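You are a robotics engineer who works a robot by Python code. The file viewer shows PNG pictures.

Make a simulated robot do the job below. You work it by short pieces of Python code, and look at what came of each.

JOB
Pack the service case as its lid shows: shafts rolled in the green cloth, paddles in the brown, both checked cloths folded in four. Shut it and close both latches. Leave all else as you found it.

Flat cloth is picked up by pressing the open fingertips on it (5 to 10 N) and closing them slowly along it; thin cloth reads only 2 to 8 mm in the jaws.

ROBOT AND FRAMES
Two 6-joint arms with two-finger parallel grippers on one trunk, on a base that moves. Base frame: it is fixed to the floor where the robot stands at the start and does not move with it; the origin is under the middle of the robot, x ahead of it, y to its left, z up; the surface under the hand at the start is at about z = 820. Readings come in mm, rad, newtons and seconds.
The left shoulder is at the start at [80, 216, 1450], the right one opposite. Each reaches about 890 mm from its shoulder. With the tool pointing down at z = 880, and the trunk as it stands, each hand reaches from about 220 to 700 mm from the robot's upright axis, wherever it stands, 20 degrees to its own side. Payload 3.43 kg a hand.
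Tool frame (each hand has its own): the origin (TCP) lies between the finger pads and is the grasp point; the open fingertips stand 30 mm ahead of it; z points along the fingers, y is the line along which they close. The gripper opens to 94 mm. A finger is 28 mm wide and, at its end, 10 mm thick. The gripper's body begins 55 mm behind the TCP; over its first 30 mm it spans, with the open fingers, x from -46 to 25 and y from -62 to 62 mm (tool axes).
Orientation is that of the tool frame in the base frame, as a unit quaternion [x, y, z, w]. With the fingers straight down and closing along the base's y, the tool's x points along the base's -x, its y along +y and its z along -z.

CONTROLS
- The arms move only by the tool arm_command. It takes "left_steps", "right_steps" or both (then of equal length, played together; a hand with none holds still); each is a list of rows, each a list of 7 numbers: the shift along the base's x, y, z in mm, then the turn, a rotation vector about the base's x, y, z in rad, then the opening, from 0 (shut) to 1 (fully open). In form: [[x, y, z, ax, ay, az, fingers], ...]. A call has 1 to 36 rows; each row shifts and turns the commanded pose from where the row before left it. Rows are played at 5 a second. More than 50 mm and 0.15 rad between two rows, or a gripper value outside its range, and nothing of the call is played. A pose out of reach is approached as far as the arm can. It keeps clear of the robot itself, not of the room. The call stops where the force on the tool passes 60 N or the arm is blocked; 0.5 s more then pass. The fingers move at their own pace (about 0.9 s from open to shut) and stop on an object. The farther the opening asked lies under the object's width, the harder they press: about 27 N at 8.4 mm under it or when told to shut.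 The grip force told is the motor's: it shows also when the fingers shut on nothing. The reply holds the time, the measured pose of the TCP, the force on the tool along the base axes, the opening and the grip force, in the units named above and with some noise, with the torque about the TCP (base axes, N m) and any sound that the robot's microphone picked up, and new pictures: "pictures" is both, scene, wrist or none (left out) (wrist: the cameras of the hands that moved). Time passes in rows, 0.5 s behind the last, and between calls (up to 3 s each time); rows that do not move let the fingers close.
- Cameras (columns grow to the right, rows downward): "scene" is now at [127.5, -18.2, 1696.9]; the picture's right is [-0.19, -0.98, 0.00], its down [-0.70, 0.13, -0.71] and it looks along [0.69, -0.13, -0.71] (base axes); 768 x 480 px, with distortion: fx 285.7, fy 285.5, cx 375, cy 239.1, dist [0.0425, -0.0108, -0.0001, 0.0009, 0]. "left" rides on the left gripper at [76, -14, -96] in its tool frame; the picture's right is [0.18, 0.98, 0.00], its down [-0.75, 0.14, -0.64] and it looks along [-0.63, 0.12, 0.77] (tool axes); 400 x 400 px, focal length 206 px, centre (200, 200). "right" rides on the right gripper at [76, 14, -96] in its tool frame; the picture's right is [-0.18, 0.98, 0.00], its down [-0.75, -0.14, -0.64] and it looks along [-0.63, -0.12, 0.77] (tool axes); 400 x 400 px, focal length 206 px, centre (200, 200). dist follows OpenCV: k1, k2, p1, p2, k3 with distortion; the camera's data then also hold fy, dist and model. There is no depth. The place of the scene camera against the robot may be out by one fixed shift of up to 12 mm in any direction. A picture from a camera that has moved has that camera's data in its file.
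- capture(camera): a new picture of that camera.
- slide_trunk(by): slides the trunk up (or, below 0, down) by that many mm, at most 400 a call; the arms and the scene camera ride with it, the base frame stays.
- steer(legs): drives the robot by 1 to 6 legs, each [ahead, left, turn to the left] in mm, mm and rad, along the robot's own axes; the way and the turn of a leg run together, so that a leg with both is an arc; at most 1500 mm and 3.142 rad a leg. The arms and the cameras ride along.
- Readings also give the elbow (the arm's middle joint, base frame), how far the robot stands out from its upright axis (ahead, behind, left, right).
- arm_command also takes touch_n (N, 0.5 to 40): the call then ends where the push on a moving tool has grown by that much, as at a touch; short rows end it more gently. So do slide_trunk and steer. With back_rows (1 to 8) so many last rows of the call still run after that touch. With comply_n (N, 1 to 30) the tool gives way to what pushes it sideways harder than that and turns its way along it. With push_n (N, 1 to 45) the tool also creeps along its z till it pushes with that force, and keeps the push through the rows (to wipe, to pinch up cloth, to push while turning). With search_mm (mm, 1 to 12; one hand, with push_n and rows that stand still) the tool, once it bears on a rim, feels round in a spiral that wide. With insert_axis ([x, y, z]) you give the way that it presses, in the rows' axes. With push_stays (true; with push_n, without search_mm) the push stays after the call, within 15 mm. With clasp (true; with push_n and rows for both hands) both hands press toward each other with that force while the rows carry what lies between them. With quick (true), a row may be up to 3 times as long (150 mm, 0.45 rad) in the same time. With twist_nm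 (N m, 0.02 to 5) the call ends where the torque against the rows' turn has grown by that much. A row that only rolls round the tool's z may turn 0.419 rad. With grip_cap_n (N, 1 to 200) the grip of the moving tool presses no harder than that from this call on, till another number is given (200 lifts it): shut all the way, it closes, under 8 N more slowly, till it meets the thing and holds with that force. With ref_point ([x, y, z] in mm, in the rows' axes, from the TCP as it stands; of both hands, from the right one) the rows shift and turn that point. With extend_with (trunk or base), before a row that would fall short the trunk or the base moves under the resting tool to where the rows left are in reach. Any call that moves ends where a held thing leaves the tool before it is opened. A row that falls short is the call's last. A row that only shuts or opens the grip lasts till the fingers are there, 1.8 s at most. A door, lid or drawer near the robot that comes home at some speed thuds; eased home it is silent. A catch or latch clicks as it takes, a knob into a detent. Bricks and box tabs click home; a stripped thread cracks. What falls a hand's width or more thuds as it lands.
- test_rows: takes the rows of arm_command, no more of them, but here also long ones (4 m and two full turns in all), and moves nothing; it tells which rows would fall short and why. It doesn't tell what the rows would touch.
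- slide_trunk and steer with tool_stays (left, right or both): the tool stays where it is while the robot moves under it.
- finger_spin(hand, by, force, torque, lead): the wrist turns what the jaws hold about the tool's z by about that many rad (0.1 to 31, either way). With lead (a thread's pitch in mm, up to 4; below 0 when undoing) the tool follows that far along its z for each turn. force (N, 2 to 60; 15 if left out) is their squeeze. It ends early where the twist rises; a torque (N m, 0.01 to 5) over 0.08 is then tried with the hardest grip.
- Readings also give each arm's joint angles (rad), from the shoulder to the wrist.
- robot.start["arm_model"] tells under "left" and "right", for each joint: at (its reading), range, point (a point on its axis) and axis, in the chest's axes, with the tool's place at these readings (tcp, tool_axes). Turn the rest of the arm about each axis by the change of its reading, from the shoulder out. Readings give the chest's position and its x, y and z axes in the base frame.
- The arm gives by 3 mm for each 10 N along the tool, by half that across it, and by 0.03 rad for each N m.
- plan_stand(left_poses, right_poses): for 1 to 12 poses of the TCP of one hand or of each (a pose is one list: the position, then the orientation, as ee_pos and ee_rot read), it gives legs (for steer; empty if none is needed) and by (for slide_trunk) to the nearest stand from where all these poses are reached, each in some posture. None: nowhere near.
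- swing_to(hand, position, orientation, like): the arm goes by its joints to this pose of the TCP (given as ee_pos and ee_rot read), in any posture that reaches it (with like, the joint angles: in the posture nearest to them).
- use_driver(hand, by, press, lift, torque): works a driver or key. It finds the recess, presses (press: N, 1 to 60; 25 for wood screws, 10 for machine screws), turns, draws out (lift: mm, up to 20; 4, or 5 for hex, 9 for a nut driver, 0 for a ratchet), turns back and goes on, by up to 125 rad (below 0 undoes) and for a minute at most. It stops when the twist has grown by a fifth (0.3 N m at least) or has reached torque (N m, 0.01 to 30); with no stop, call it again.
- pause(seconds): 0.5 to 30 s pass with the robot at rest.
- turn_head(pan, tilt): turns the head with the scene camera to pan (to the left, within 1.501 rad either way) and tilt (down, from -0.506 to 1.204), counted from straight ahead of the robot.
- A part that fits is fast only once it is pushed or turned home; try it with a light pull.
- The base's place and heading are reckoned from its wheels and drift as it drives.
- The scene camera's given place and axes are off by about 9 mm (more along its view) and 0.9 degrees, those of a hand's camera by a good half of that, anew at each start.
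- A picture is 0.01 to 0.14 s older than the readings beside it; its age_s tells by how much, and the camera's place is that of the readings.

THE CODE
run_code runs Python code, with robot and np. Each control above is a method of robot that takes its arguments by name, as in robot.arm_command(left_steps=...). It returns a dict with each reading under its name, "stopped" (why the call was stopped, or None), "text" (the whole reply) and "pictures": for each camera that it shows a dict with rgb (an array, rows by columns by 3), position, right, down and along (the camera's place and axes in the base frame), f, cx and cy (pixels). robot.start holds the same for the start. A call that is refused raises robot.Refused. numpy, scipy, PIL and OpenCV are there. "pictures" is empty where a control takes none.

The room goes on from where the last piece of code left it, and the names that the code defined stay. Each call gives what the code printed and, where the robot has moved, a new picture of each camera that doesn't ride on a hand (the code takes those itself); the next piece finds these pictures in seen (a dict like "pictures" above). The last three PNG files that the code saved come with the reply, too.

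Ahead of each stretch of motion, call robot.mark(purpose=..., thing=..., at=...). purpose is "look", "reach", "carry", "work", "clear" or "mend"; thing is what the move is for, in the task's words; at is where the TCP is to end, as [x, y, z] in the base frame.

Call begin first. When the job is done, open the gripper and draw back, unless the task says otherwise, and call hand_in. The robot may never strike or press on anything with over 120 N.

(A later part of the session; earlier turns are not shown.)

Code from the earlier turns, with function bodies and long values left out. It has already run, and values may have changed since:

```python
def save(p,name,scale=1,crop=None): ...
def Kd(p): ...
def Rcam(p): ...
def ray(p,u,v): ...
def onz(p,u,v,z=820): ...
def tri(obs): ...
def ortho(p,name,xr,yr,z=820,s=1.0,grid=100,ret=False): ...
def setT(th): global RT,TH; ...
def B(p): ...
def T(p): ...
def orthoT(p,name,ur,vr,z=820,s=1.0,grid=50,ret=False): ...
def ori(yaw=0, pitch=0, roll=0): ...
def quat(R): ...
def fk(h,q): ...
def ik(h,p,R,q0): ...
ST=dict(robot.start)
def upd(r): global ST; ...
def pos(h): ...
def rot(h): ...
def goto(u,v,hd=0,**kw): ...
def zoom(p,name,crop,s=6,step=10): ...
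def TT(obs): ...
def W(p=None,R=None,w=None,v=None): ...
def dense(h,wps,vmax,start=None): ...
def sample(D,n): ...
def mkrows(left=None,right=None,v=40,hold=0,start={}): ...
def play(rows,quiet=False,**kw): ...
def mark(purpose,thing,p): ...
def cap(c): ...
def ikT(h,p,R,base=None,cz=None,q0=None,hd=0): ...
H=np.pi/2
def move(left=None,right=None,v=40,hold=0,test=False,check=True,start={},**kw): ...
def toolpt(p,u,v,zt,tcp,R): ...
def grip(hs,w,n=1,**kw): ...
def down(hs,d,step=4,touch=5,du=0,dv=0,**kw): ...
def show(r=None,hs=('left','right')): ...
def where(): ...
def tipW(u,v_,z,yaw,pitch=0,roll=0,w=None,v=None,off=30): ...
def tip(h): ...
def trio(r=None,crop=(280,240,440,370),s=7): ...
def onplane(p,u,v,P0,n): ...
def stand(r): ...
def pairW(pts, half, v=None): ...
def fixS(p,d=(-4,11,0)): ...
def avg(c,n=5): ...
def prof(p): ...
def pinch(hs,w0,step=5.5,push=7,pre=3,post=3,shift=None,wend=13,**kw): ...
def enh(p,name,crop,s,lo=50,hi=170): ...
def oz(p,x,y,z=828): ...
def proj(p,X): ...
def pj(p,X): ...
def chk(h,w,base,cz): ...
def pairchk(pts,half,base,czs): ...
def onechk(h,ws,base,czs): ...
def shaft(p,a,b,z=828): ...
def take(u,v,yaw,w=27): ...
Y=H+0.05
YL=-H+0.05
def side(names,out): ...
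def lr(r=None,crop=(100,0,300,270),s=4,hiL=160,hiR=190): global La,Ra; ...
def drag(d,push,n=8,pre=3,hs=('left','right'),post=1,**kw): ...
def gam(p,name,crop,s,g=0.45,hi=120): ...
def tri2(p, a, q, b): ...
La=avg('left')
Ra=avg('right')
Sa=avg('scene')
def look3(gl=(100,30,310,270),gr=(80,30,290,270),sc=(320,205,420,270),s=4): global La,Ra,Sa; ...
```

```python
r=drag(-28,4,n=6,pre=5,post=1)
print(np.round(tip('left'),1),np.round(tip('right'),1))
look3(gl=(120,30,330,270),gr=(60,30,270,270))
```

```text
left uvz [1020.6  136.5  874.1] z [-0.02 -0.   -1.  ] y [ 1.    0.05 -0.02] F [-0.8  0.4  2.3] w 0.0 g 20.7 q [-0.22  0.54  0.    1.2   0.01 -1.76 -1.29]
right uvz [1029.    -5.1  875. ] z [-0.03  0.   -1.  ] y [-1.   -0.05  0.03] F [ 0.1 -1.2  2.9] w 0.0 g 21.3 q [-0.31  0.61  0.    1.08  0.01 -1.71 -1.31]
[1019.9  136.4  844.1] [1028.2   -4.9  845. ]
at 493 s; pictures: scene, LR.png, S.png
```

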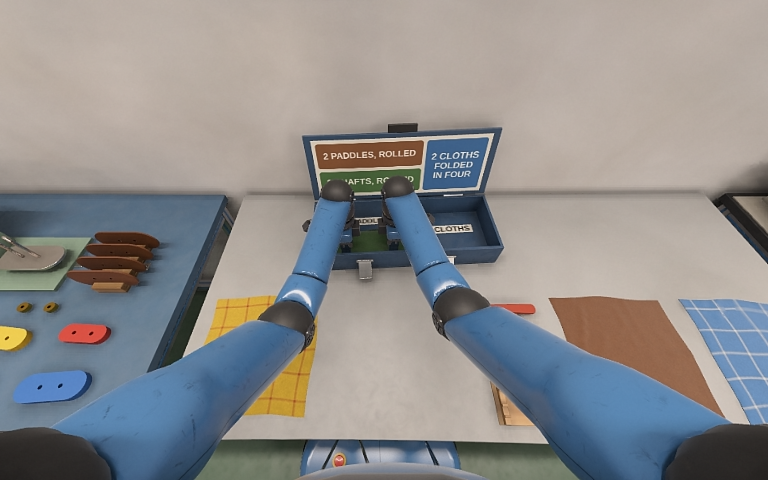

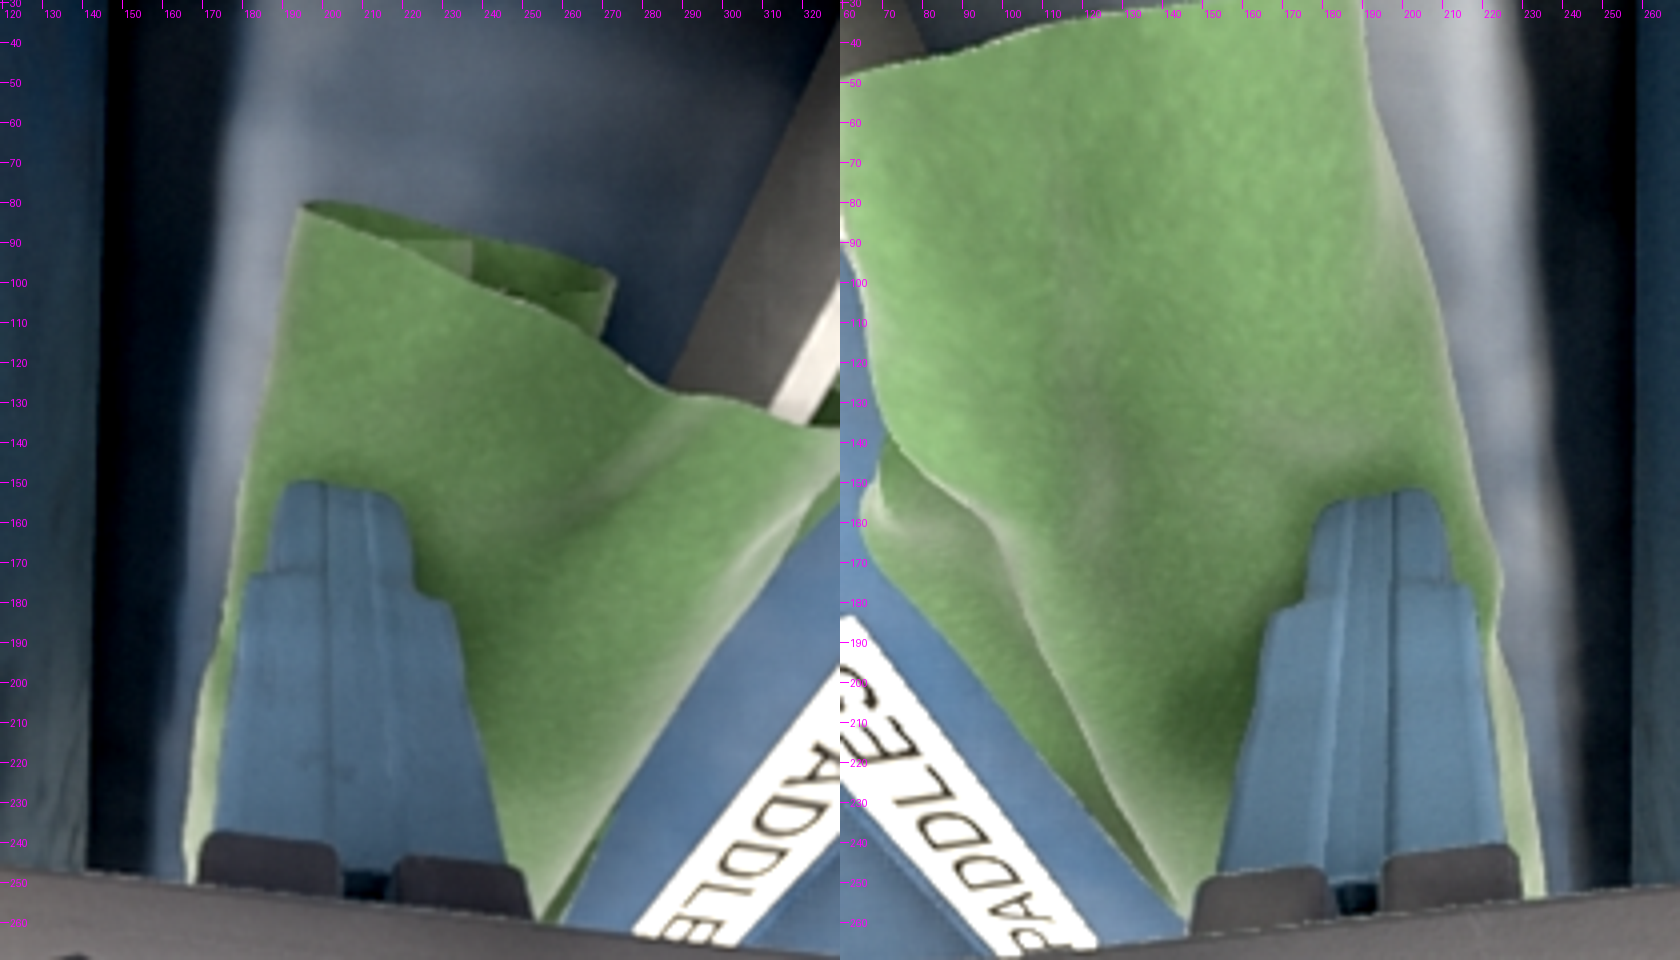

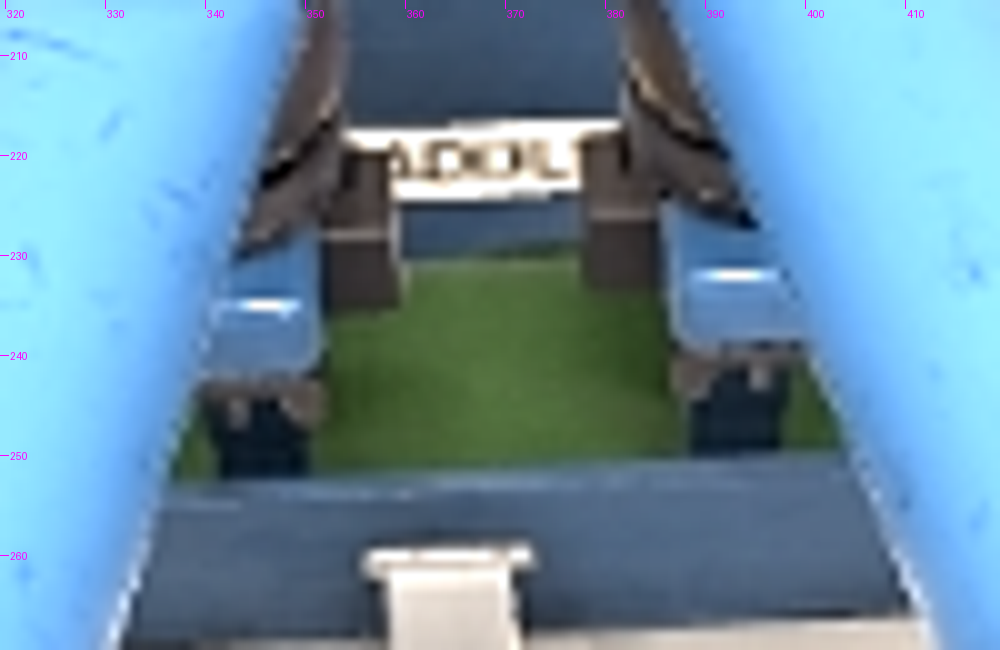

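```python
for (x,y) in [(194,81),(186,120),(180,150),(175,185),(169,205),(166,240),(238,90),(273,99)]: print('L',(x,y),np.round(oz(La,x,y,836),1))
for (x,y) in [(192,50),(209,110),(218,150),(225,172),(224,190),(230,210),(236,250)]: print('R',(x,y),np.round(oz(Ra,x,y,836),1))
```

```text
L (194, 81) [1003.5  188.4  836. ]
L (186, 120) [1003.3  165.6  836. ]
L (180, 150) [1003.2  144.   836. ]
L (175, 185) [1004.6  112.8  836. ]
L (169, 205) [1003.    90.2  836. ]
L (166, 240) [1006.7   42.   836. ]
L (238, 90) [1029.6  190.1  836. ]
L (273, 99) [1051.7  190.6  836. ]
R (192, 50) [1023.6  -73.5  836. ]
R (209, 110) [1017.8  -41.8  836. ]
R (218, 150) [1014.4  -13.5  836. ]
R (225, 172) [1010.4    5.8  836. ]
R (224, 190) [1012.3   23.3  836. ]
R (230, 210) [1008.3   46.9  836. ]
R (236, 250) [1004.3  107.8  836. ]
at 493 s; pictures: none, as the robot has not moved
```

```python
r=drag(-21,4,n=5,pre=0,post=1)
print(np.round(tip('left'),1),np.round(tip('right'),1))
r=move(left=[tipW(1003,136,858,YL,-0.03),tipW(1024,136,860,YL,-0.03),tipW(1030,136,850,YL,-0.03)],
       right=[tipW(1011,-5,858,Y,-0.03),tipW(1031,-5,860,Y,-0.03),tipW(1037,-5,850,Y,-0.03)],v=25)
look3(gl=(120,30,330,270),gr=(60,30,270,270))
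```

```text
left uvz [999.7 136.  873.7] z [-0.02 -0.   -1.  ] y [ 1.    0.05 -0.02] F [ 0.7 -0.8  3.6] w 0.0 g 21.3 q [-0.23  0.47  0.    1.31  0.01 -1.8  -1.28]
right uvz [1007.9   -6.1  874.2] z [-0.03  0.   -1.  ] y [-1.   -0.05  0.03] F [0.6 0.1 2.7] w 0.0 g 20.8 q [-0.32  0.54  0.    1.2   0.01 -1.76 -1.3 ]
[999.  135.9 843.7] [1007.1   -6.   844.2]
left uvz [1030.   136.   878.9] z [-0.03  0.   -1.  ] y [ 1.    0.04 -0.03] F [ 1.6  0.3 -0.3] w 0.0 g 21.2 q [-0.22  0.57  0.    1.15  0.   -1.76 -1.3 ]
right uvz [1036.9   -5.5  878.5] z [-0.03 -0.   -1.  ] y [-1.   -0.05  0.03] F [ 0.1 -0.4 -2.1] w 0.0 g 21.2 q [-0.3   0.64  0.    1.04  0.01 -1.71 -1.32]
at 496 s; pictures: scene, LR.png, S.png
```

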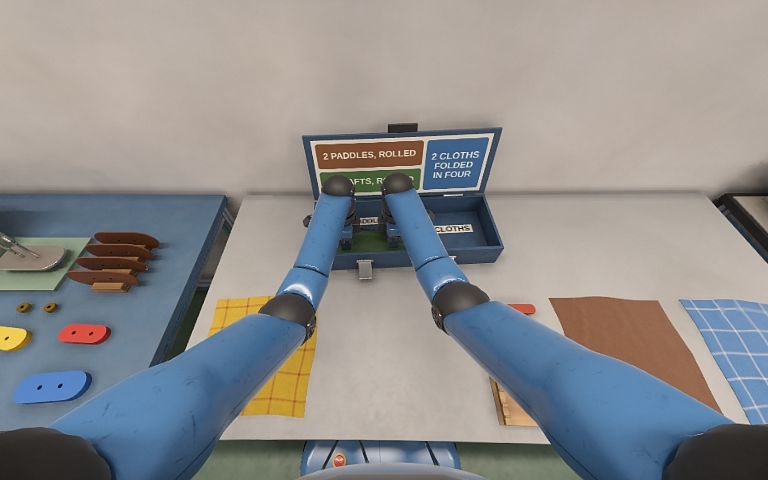

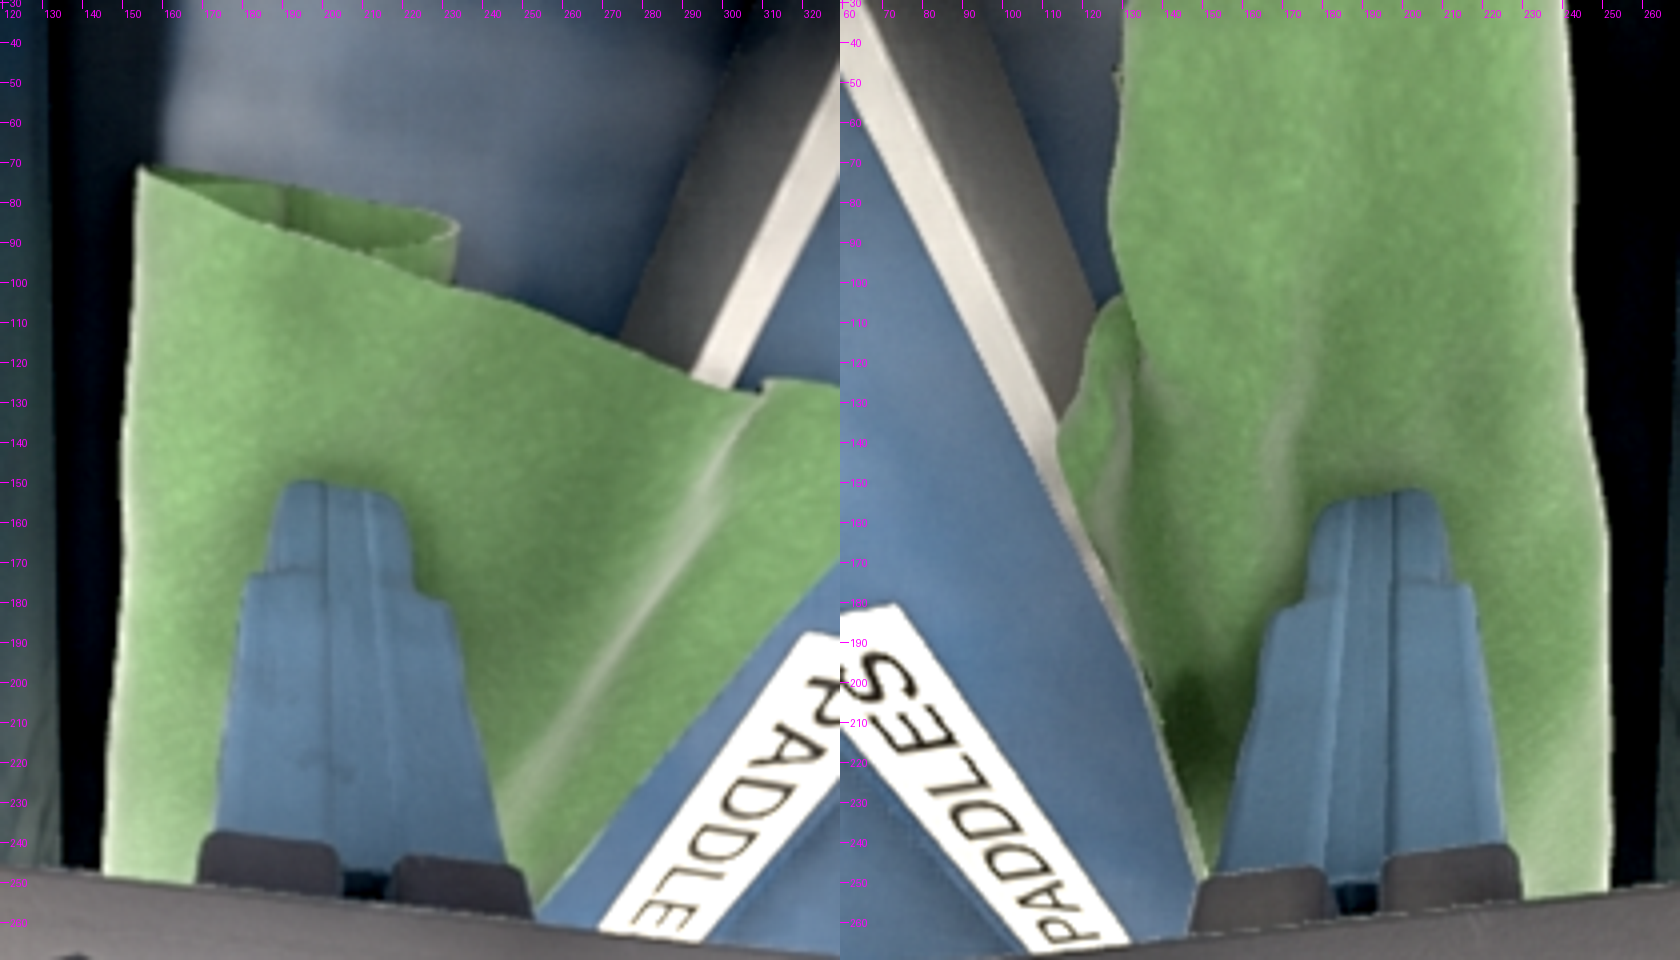

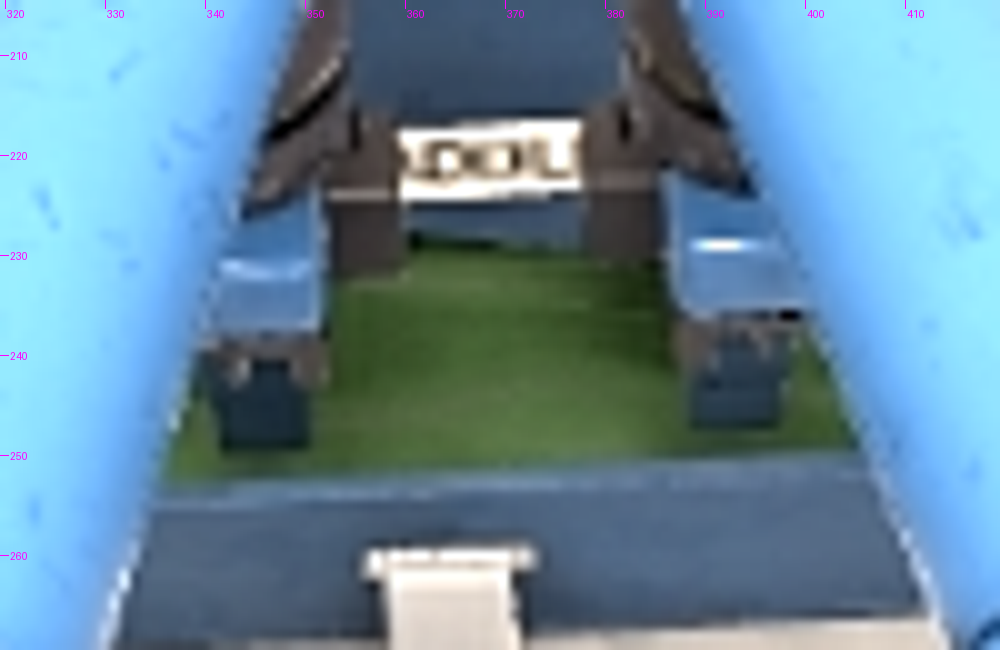

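```python
for (x,y) in [(155,71),(152,120),(150,150),(150,185),(147,215),(145,245),(191,76),(234,87)]: print('L',(x,y),np.round(oz(La,x,y,836),1))
for (x,y) in [(241,40),(243,100),(248,150),(252,172),(252,210),(252,250),(128,80)]: print('R',(x,y),np.round(oz(Ra,x,y,836),1))
for (x,y) in [(329,171),(290,212),(255,255)]: print('Ltail',(x,y),np.round(oz(La,x,y,860),1))
```

```text
L (155, 71) [989.2 187.2 836. ]
L (152, 120) [989.8 158.4 836. ]
L (150, 150) [990.2 136.  836. ]
L (150, 185) [992.6 104.  836. ]
L (147, 215) [992.5  68.3 836. ]
L (145, 245) [993.5  22.2 836. ]
L (191, 76) [1010.3  189.6  836. ]
L (234, 87) [1036.9  190.   836. ]
R (241, 40) [1004.7  -74.6  836. ]
R (243, 100) [1003.6  -44.3  836. ]
R (248, 150) [999.9  -9.2 836. ]
R (252, 172) [996.5  10.6 836. ]
R (252, 210) [995.3  52.6 836. ]
R (252, 250) [993.6 114.5 836. ]
R (128, 80) [1071.   -64.9  836. ]
Ltail (329, 171) [1107.9  162.2  860. ]
Ltail (290, 212) [1101.6  123.7  860. ]
Ltail (255, 255) [1097.3   67.1  860. ]
at 496 s; pictures: none, as the robot has not moved
```

```python
r=drag(-28,4,n=6,pre=4,post=1)
print(np.round(tip('left'),1),np.round(tip('right'),1))
r=move(left=[tipW(1006,136,862,YL,-0.02),tipW(1030,140,884,YL,0.0),tipW(1043,145,884,YL,0.02)],
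       right=[tipW(1013,-5,862,Y,-0.02),tipW(1037,-3,884,Y,0.0),tipW(1050,0,884,Y,0.02)],v=35)
look3(gl=(100,30,310,270),gr=(80,20,290,260))
```

```text
left uvz [1002.6  134.7  874. ] z [-0.03  0.   -1.  ] y [ 1.    0.04 -0.03] F [0.9 0.3 2. ] w 0.0 g 21.0 q [-0.24  0.48  0.    1.29  0.   -1.8  -1.28]
right uvz [1009.9   -6.6  873.7] z [-0.03  0.   -1.  ] y [-1.   -0.05  0.03] F [ 0.2 -1.8  3. ] w 0.0 g 21.2 q [-0.32  0.55  0.    1.18  0.01 -1.75 -1.31]
[1001.7  134.8  844. ] [1009.2   -6.4  843.7]
left uvz [1042.8  144.8  911.5] z [ 0.01  0.   -1.  ] y [1.   0.05 0.01] F [-0.6  0.1  1.1] w 0.0 g 21.5 q [-0.2   0.59  0.    1.24 -0.   -1.81 -1.31]
right uvz [1.0484e+03 1.0000e-01 9.1110e+02] z [ 0.02 -0.   -1.  ] y [-1.   -0.05 -0.02] F [-0.5 -0.5 -1.8] w 0.0 g 21.2 q [-0.31  0.66  0.    1.11 -0.01 -1.75 -1.31]
at 500 s; pictures: scene, LR.png, S.png
```

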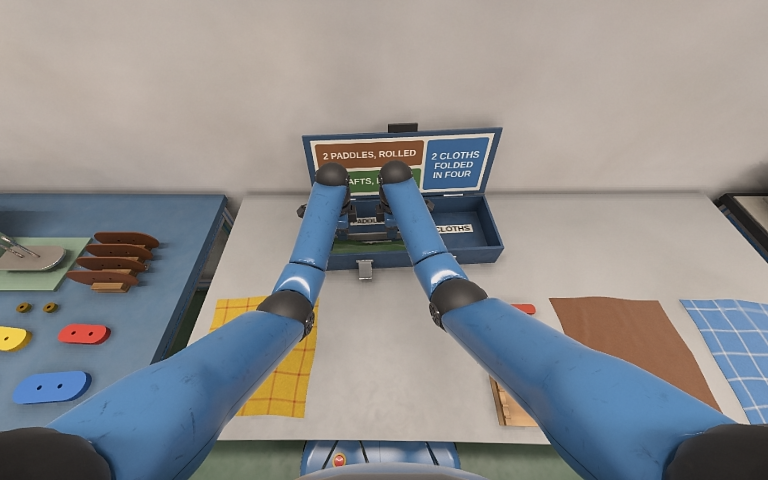

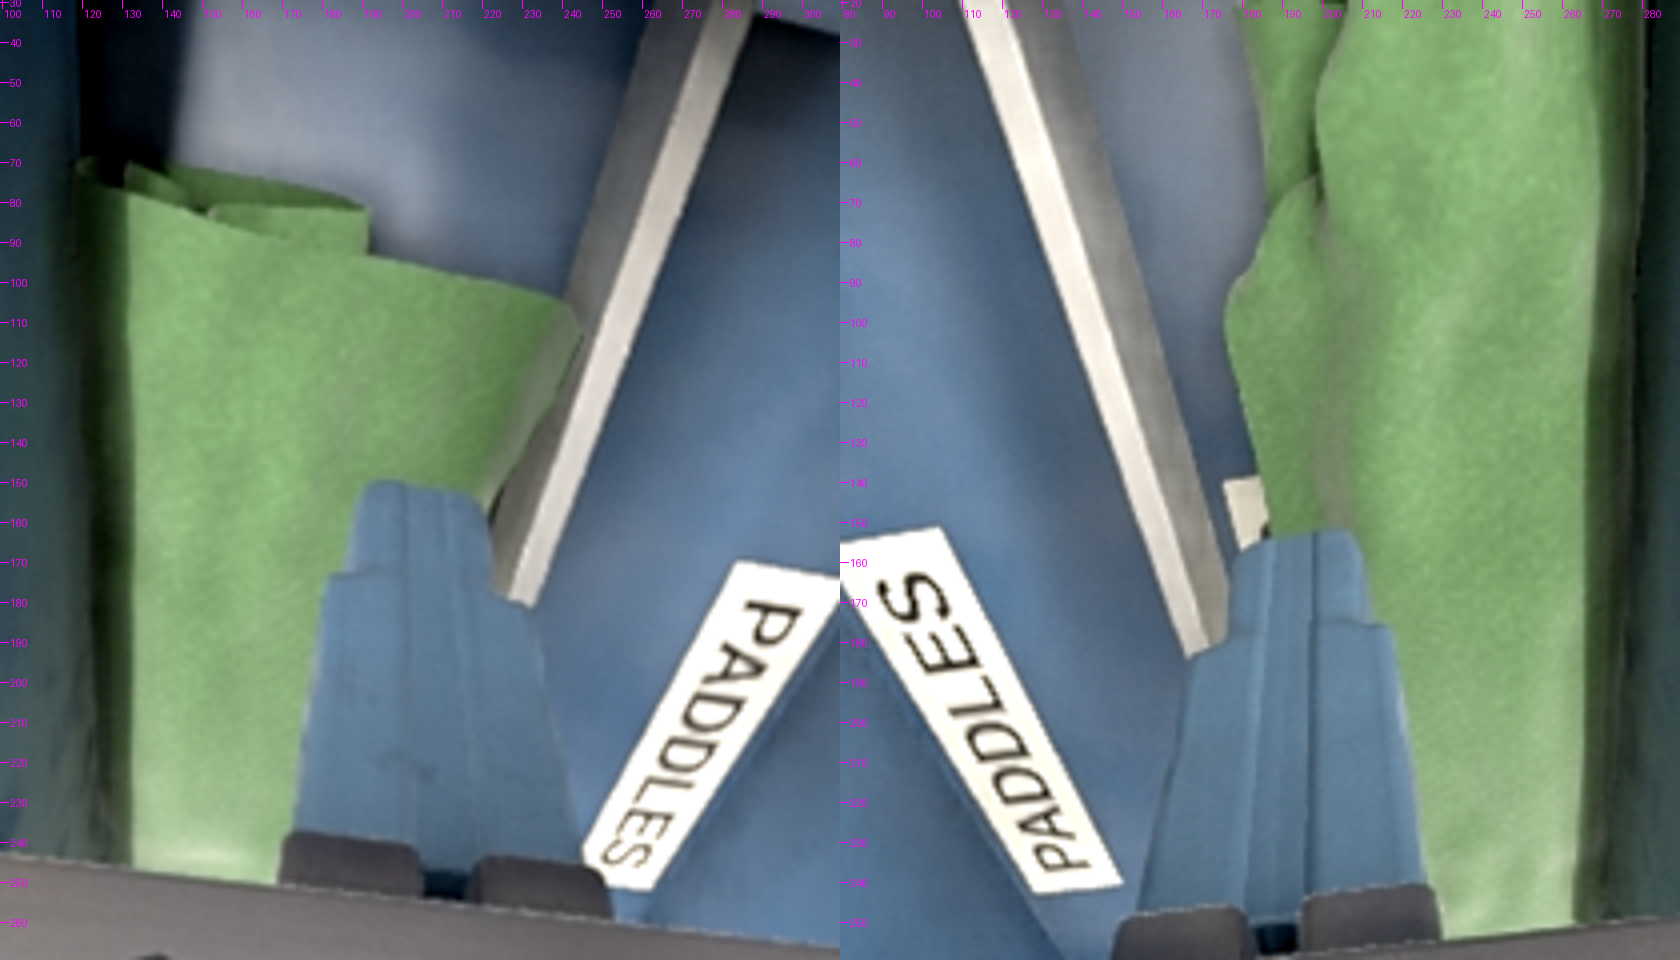

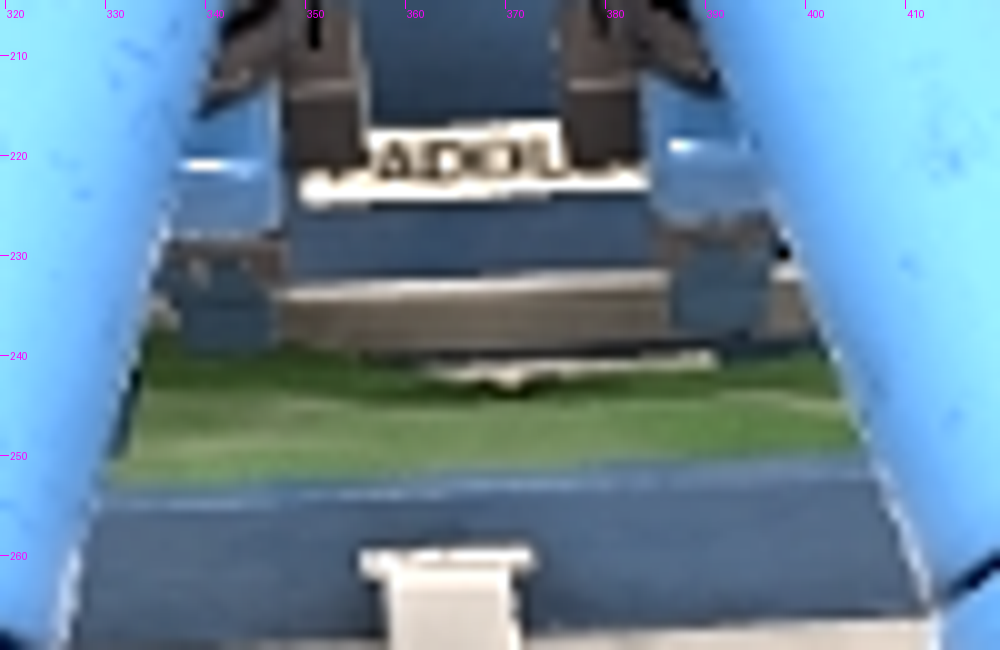

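```python
pts=[(573,-560,823,H,0),(700,-560,990,H,0),(864,-560,823,H,0),(950,-560,835,H,0.2),(790,-560,823,H,0)]
for base in [(300,-545),(330,-545)]:
    print(base); pairchk(pts,75,base,[1357,1400,1450])
print('case')
pts=[(1090,67,960,Y,0.35),(1120,67,880,Y,0.35),(1140,67,836,Y,0.35),(1145,67,836,Y,0.45)]
pairchk(pts,70,(430,55),[1357,1320,1280])
print(robot.start.keys()); print(ST.keys() if hasattr(ST,'keys') else ST)
```

```text
(300, -545)
1357   0.0(2.13,-1.88)  0.0(1.93,-1.89)| 70.3(2.36,-2.01) 57.8(1.96,-2.01)|  0.0(1.46,-1.79)  0.0(0.69,-1.47)|  0.0(0.95,-1.70) 30.6(0.22,-1.12)|  0.0(1.70,-1.85)  0.0(1.19,-1.69)
1400   0.0(2.01,-1.74)  0.0(1.81,-1.75)| 47.5(2.25,-2.01) 34.5(1.86,-2.01)|  0.0(1.33,-1.65)  1.4(0.22,-1.16)|  0.0(0.76,-1.54) 45.2(0.22,-1.02)|  0.0(1.58,-1.72)  0.0(1.04,-1.55)
1450   0.0(1.85,-1.58)  0.0(1.65,-1.60)| 20.4(2.12,-2.01)  6.1(1.74,-2.01)|  0.0(1.15,-1.49) 21.6(0.22,-1.02)|  1.4(0.22,-1.19) 65.0(0.22,-0.90)|  0.0(1.42,-1.56)  0.0(0.80,-1.35)
(330, -545)
1357   0.0(2.16,-1.87)  0.0(2.00,-1.89)| 70.5(2.42,-2.01) 62.9(2.07,-2.01)|  0.0(1.56,-1.82)  0.0(0.94,-1.58)|  0.0(1.12,-1.78) 10.7(0.22,-1.17)|  0.0(1.78,-1.87)  0.0(1.33,-1.74)
1400   0.0(2.04,-1.73)  0.0(1.88,-1.76)| 47.7(2.32,-2.01) 39.7(1.97,-2.01)|  0.0(1.44,-1.69)  0.0(0.73,-1.42)|  0.0(0.97,-1.64) 25.3(0.22,-1.07)|  0.0(1.67,-1.74)  0.0(1.20,-1.61)
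1450   0.0(1.88,-1.58)  0.0(1.72,-1.60)| 20.9(2.19,-2.01) 11.7(1.85,-2.01)|  0.0(1.27,-1.53)  3.7(0.22,-1.07)|  0.0(0.70,-1.43) 45.2(0.22,-0.94)|  0.0(1.50,-1.58)  0.0(0.99,-1.43)
case
1357   9.8(1.09,-2.01)  7.9(0.28,-1.38)|  0.0(0.66,-1.71) 46.9(0.26,-1.14)| 12.2(0.22,-1.38) 73.8(0.25,-1.01)| 24.8(0.22,-1.40) 79.5(0.29,-1.01)
1320  30.9(1.10,-2.01)  1.4(0.24,-1.43)|  0.0(0.82,-1.84) 37.4(0.26,-1.22)|  1.5(0.22,-1.47) 62.5(0.25,-1.09)| 14.0(0.22,-1.49) 67.9(0.29,-1.09)
1280  52.1(1.08,-2.01)  0.0(0.46,-1.60)|  0.0(0.93,-1.95) 28.7(0.25,-1.30)|  0.0(0.60,-1.72) 52.0(0.25,-1.17)|  3.8(0.22,-1.57) 56.9(0.29,-1.17)
dict_keys(['stopped', 'text', 't', 'left_ee_pos', 'left_ee_rot', 'left_force', 'left_torque', 'left_width', 'left_gripper_force', 'left_joint angles', 'left_elbow', 'right_ee_pos', 'right_ee_rot', 'right_force', 'right_torque', 'right_width', 'right_gripper_force', 'right_joint angles', 'right_elbow', 'trunk travel left (down, up)', 'robot x, y, heading', 'stands out', 'chest position', 'chest axes', 'head pan, tilt', 'pictures', 'arm_model'])
dict_keys(['stopped', 'text', 't', 'left_ee_pos', 'left_ee_rot', 'left_force', 'left_torque', 'left_width', 'left_gripper_force', 'left_joint angles', 'left_elbow', 'right_ee_pos', 'right_ee_rot', 'right_force', 'right_torque', 'right_width', 'right_gripper_force', 'right_joint angles', 'right_elbow', 'trunk travel left (down, up)', 'robot x, y, heading', 'stands out', 'chest position', 'chest axes', 'head pan, tilt', 'pictures', 'arm_model', "right joints allow a turn about the tool's z of", 'left_mean force', 'right_mean force', 'stopped in row 5 (right hand)', "left joints allow a turn about the tool's z of", 'stopped in row 5 (left hand)', 'stopped in row 1 (right hand)', 'stopped in row 2 (left hand)'])
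at 500 s; pictures: none, as the robot has not moved
```

```python
pw=pairW([(573,-560,823,0,0)],75)
print({k:[{a:(np.round(b,2).tolist() if b is not None else None) for a,b in (x.items() if hasattr(x,'items') else enumerate(x))} for x in v] for k,v in pw.items()})
pts=[(573,-560,823,0,0),(700,-560,960,0,0.3),(864,-560,823,0,0),(950,-560,835,0,0.2),(790,-560,823,0,0)]
for base in [(300,-545),(330,-545)]:
    print(base); pairchk(pts,75,base,[1357,1400,1450])
print('case')
pts=[(1090,67,960,0.05,0.35),(1120,67,880,0.05,0.35),(1140,67,836,0.05,0.35),(1145,67,836,0.05,0.45)]
pairchk(pts,70,(430,55),[1400,1357,1320,1280])
```

```text
{'left': [{'p': [573.0, -485.0, 853.0], 'R': [[-0.3, 0.95, 0.0], [0.95, 0.3, 0.0], [0.0, 0.0, -1.0]], 'w': None, 'v': None}], 'right': [{'p': [573.0, -635.0, 853.0], 'R': [[0.3, -0.95, 0.0], [-0.95, -0.3, 0.0], [0.0, 0.0, -1.0]], 'w': None, 'v': None}]}
(300, -545)
1357   0.0(2.16,-1.87)  0.0(2.20,-1.86)|  7.6(2.33,-2.01)  6.4(2.37,-2.01)|  0.0(1.28,-1.72)  0.0(1.32,-1.74)|  0.0(1.10,-1.47)  0.0(1.14,-1.49)|  0.0(1.58,-1.82)  0.0(1.62,-1.83)
1400   0.0(2.03,-1.73)  0.0(2.07,-1.72)|  0.0(2.24,-1.91)  0.0(2.28,-1.90)|  0.0(1.14,-1.59)  0.0(1.18,-1.60)|  0.0(0.93,-1.33)  0.0(0.99,-1.35)|  0.0(1.46,-1.69)  0.0(1.50,-1.70)
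1450   0.0(1.87,-1.58)  0.0(1.91,-1.57)|  0.0(2.13,-1.74)  0.0(2.16,-1.73)|  0.0(0.92,-1.41)  0.0(0.97,-1.43)|  0.0(0.65,-1.11)  0.0(0.73,-1.14)|  0.0(1.29,-1.53)  0.0(1.33,-1.54)
(330, -545)
1357   0.0(2.21,-1.86)  0.0(2.25,-1.84)|  9.3(2.40,-2.01)  7.3(2.44,-2.01)|  0.0(1.41,-1.77)  0.0(1.45,-1.78)|  0.0(1.26,-1.54)  0.0(1.30,-1.55)|  0.0(1.69,-1.85)  0.0(1.72,-1.86)
1400   0.0(2.08,-1.72)  0.0(2.12,-1.70)|  0.0(2.31,-1.92)  0.0(2.35,-1.90)|  0.0(1.28,-1.64)  0.0(1.32,-1.65)|  0.0(1.12,-1.40)  0.0(1.16,-1.42)|  0.0(1.57,-1.72)  0.0(1.60,-1.73)
1450   0.0(1.92,-1.56)  0.0(1.96,-1.55)|  0.0(2.19,-1.74)  0.0(2.23,-1.72)|  0.0(1.09,-1.47)  0.0(1.14,-1.48)|  0.0(0.90,-1.22)  0.0(0.95,-1.24)|  0.0(1.40,-1.56)  0.0(1.44,-1.57)
case
1400   0.0(1.44,-1.61)  0.0(1.39,-1.58)|  0.0(1.08,-1.31)  0.0(1.01,-1.28)|  0.0(0.75,-1.09)  0.0(0.63,-1.03)|  0.0(0.84,-1.02)  0.0(0.75,-0.97)
1357   0.0(1.52,-1.72)  0.0(1.47,-1.70)|  0.0(1.21,-1.44)  0.0(1.15,-1.41)|  0.0(0.95,-1.25)  0.0(0.87,-1.21)|  0.0(1.03,-1.18)  0.0(0.96,-1.14)
1320   0.0(1.57,-1.82)  0.0(1.52,-1.79)|  0.0(1.30,-1.55)  0.0(1.24,-1.52)|  0.0(1.08,-1.37)  0.0(1.01,-1.34)|  0.0(1.15,-1.29)  0.0(1.08,-1.26)
1280   0.0(1.61,-1.91)  0.0(1.56,-1.88)|  0.0(1.38,-1.65)  0.0(1.32,-1.62)|  0.0(1.18,-1.49)  0.0(1.12,-1.46)|  0.0(1.25,-1.41)  0.0(1.19,-1.38)
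at 500 s; pictures: none, as the robot has not moved
```

```python
mark('clear','green cloth',(1043,145,957))
r=robot.slide_trunk(by=46); upd(r)
mark('reach','paddles',(762,-276,965))
r=move(left=[tipW(1000,175,935,YL,0.03,w=15),tipW(878,315,935,-H,0.0,w=40)],
       right=[tipW(1005,-30,935,Y,0.03,w=10),tipW(850,-190,935,H,0.0,w=28)],v=120)
r=goto(310,-545)
where(); show()
Sa=avg('scene');La=avg('left');Ra=avg('right')
orthoT(fixS(Sa),'S.png',(520,1000),(-800,-120),z=822,s=1.6)
enh(La,'L.png',(0,0,400,400),2,0,255)
```

```text
TEST: left hand would fall short: row 5, 6 (row 5: joint 5 at its end (1 is at the shoulder); short by 41.0 mm and 0.017 rad; the last pose is in reach with the trunk moved by 50.0 mm; with extend_with the robot looks for a place from which the rows are in reach)
right hand would fall short: row 4, 5, 6, 7 (row 4: joint 5 at its end (1 is at the shoulder); short by 12.0 mm and 0.0 rad; the last pose is in reach with the trunk moved by 50.0 mm; with extend_with the robot looks for a place from which the rows are in reach)
Traceback (most recent call last):
  File "code154", line 4, in <module>
    r=move(left=[tipW(1000,175,935,YL,0.03,w=15),tipW(878,315,935,-H,0.0,w=40)],
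  File "code8", line 8, in move
    print('TEST:',t['text']); raise RuntimeError('rows fall short')
                              ^^^^^^^^^^^^^^^^^^^^^^^^^^^^^^^^^^^^^
RuntimeError: rows fall short
at 501 s; pictures: scene
```

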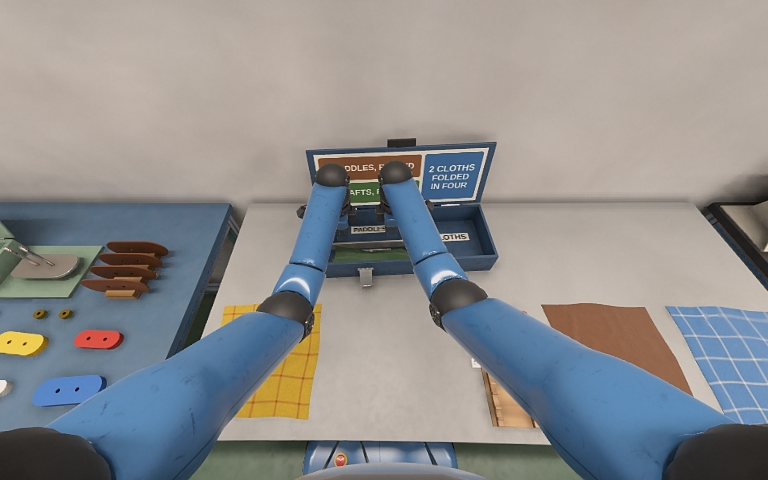

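```python
where()
r=move(left=[tipW(1000,175,930,YL,0.1,w=15),tipW(935,240,925,-H,0.13,w=30),tipW(878,315,905,-H,0.1,w=40)],
       right=[tipW(1005,-30,930,Y,0.12,w=10),tipW(940,-100,925,H,0.18,w=20),tipW(850,-190,915,H,0.2,w=28)],v=120)
r=goto(310,-545)
where(); show()
Sa=avg('scene');La=avg('left');Ra=avg('right')
orthoT(fixS(Sa),'S.png',(520,1000),(-800,-120),z=822,s=1.6)
enh(La,'L.png',(0,0,400,400),2,0,255)
```

```text
base [426.  46.] 0.0 chest z 1400.5 t 500.9
left uvz [874.9 314.7 935.1] z [ 0.1 -0.  -1. ] y [1.   0.01 0.1 ] F [1.  1.3 0.4] w 40.9 g 0.1 q [ 0.17  0.04  0.    1.96  0.02 -1.91 -1.72]
right uvz [ 843.6 -190.3  944.8] z [ 0.2   0.   -0.98] y [-0.98 -0.   -0.2 ] F [-0.2 -1.8 -1.7] w 26.9 g 0.0 q [ 0.05 -0.1   0.    2.14  0.01 -1.84 -1.63]
base [ 297. -559.] -0.015 chest z 1400.5 t 507.9
left uvz [ 755.1 -289.3  934.8] z [ 0.1  -0.01 -1.  ] y [ 1.  -0.   0.1] F [-0.2  0.7 -0.8] w 40.9 g 0.0 q [ 0.17  0.04  0.    1.96  0.02 -1.91 -1.72]
right uvz [ 720.8 -793.9  945.4] z [ 0.2  -0.   -0.98] y [-0.98  0.   -0.2 ] F [ 1.1 -0.  -2.8] w 26.9 g 0.1 q [ 0.05 -0.1   0.    2.14  0.01 -1.84 -1.63]
at 508 s; pictures: scene, S.png, L.png
```

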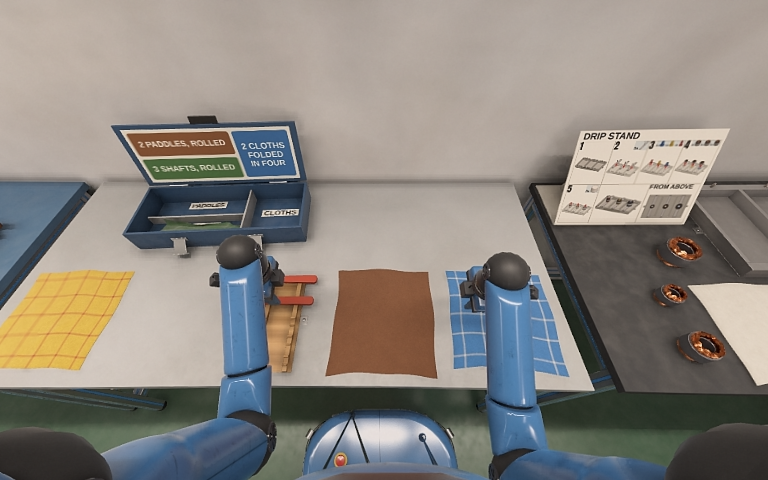

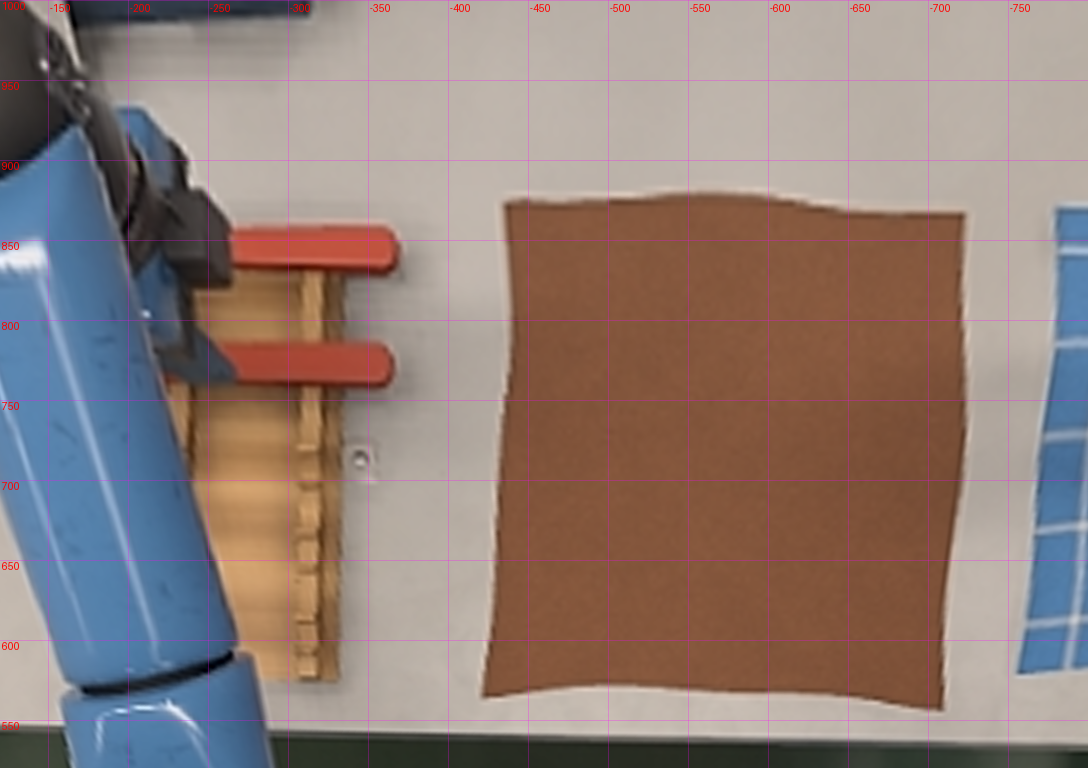

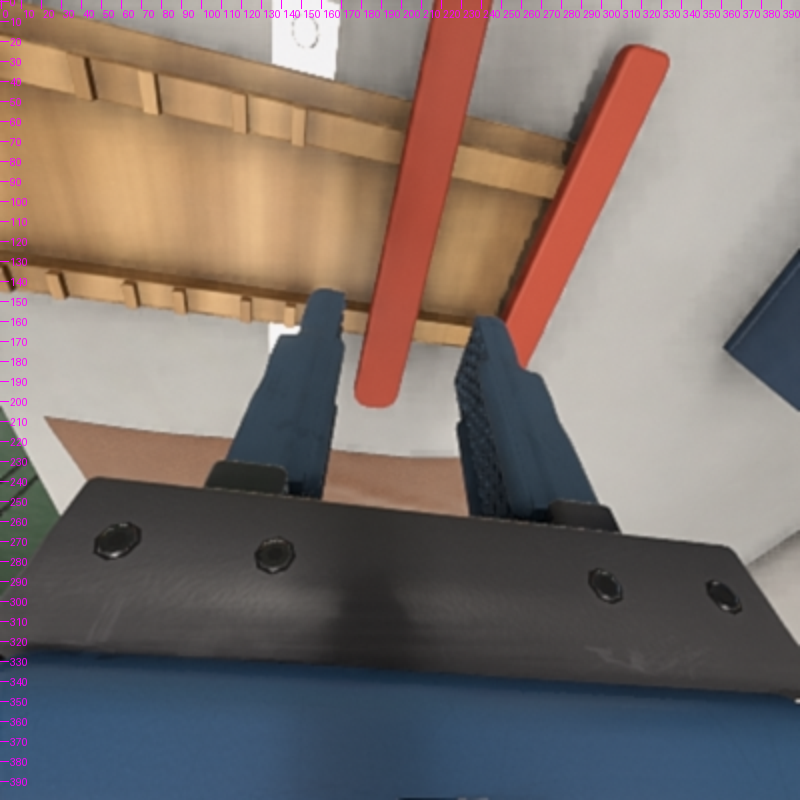

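```python
orthoT(La,'L.png',(700,880),(-400,-160),z=851,s=4,grid=20)
Sf=fixS(Sa)
orthoT(Sf,'S.png',(700,900),(-460,-220),z=851,s=4,grid=20)
enh(La,'Z.png',(150,0,350,220),5,0,255)
```

```text
at 508 s; pictures: L.png, S.png, Z.png
```

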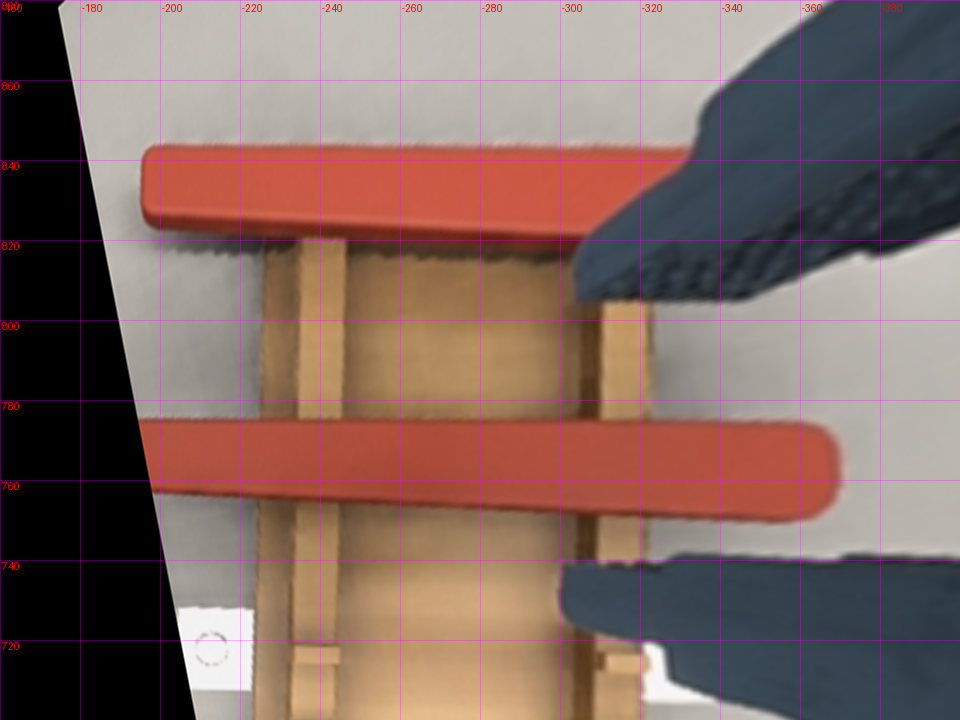

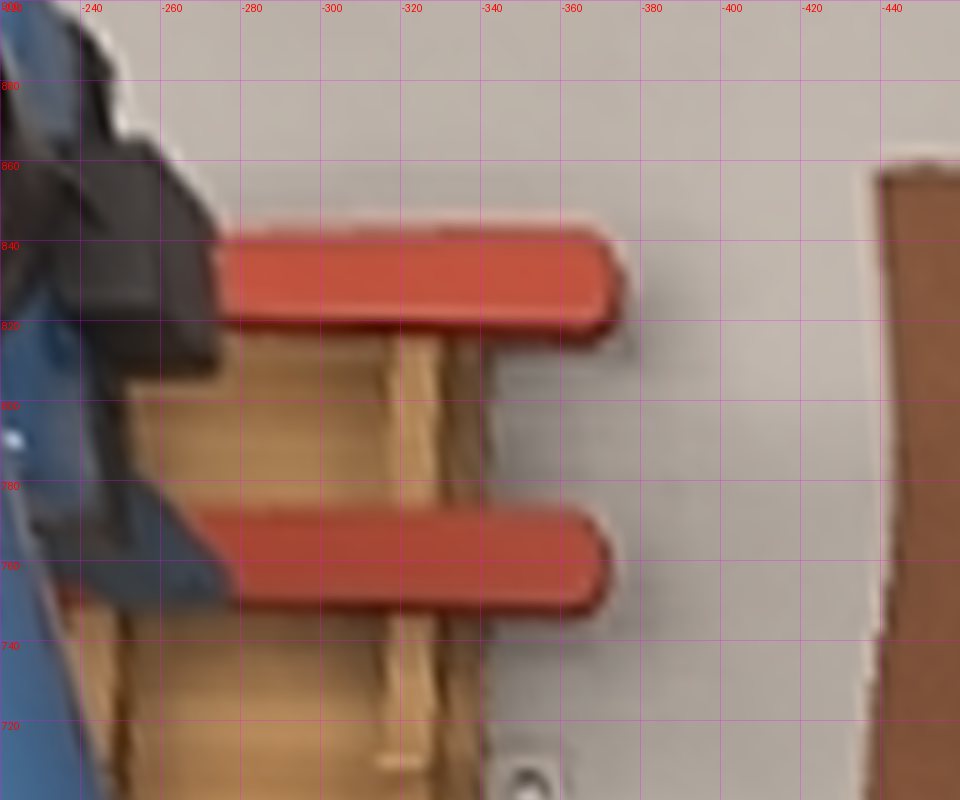

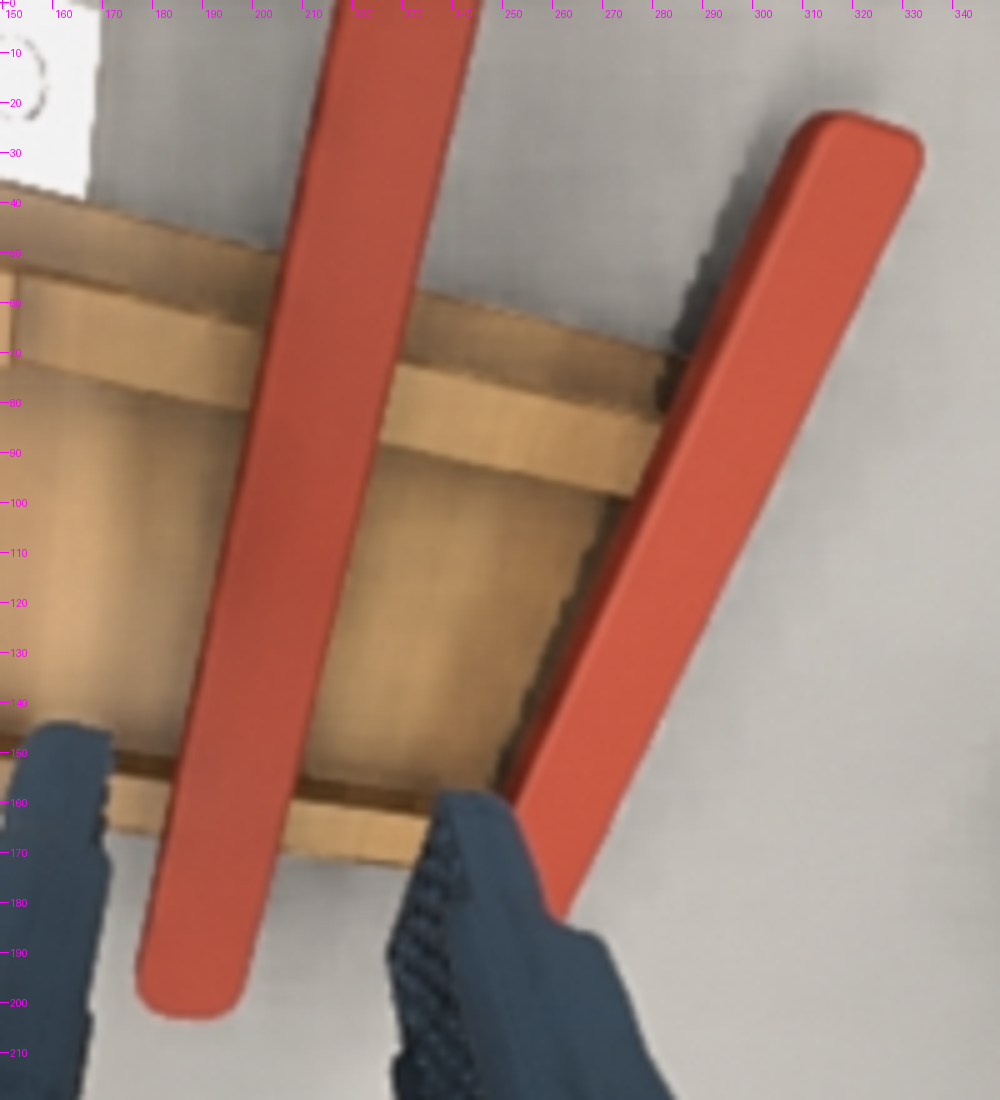

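```python
La0=La
YP=-H-0.026
mark('reach','paddles',(762.5,-279,872))
r=move(left=[tipW(762.5,-279,868,YP,0,w=36),tipW(762.5,-279,843,YP,0,w=36,v=10)],v=25,touch_n=8)
La=avg('left')
enh(La,'L.png',(100,0,400,270),4,0,255)
```

```text
left uvz [ 762.3 -279.7  873. ] z [-0. -0. -1.] y [ 1.   -0.03 -0.  ] F [-0.8  0.2  1.2] w 35.0 g 0.1 q [ 0.18  0.08  0.    1.72  0.   -1.8  -1.76]
at 511 s; pictures: scene, L.png
```

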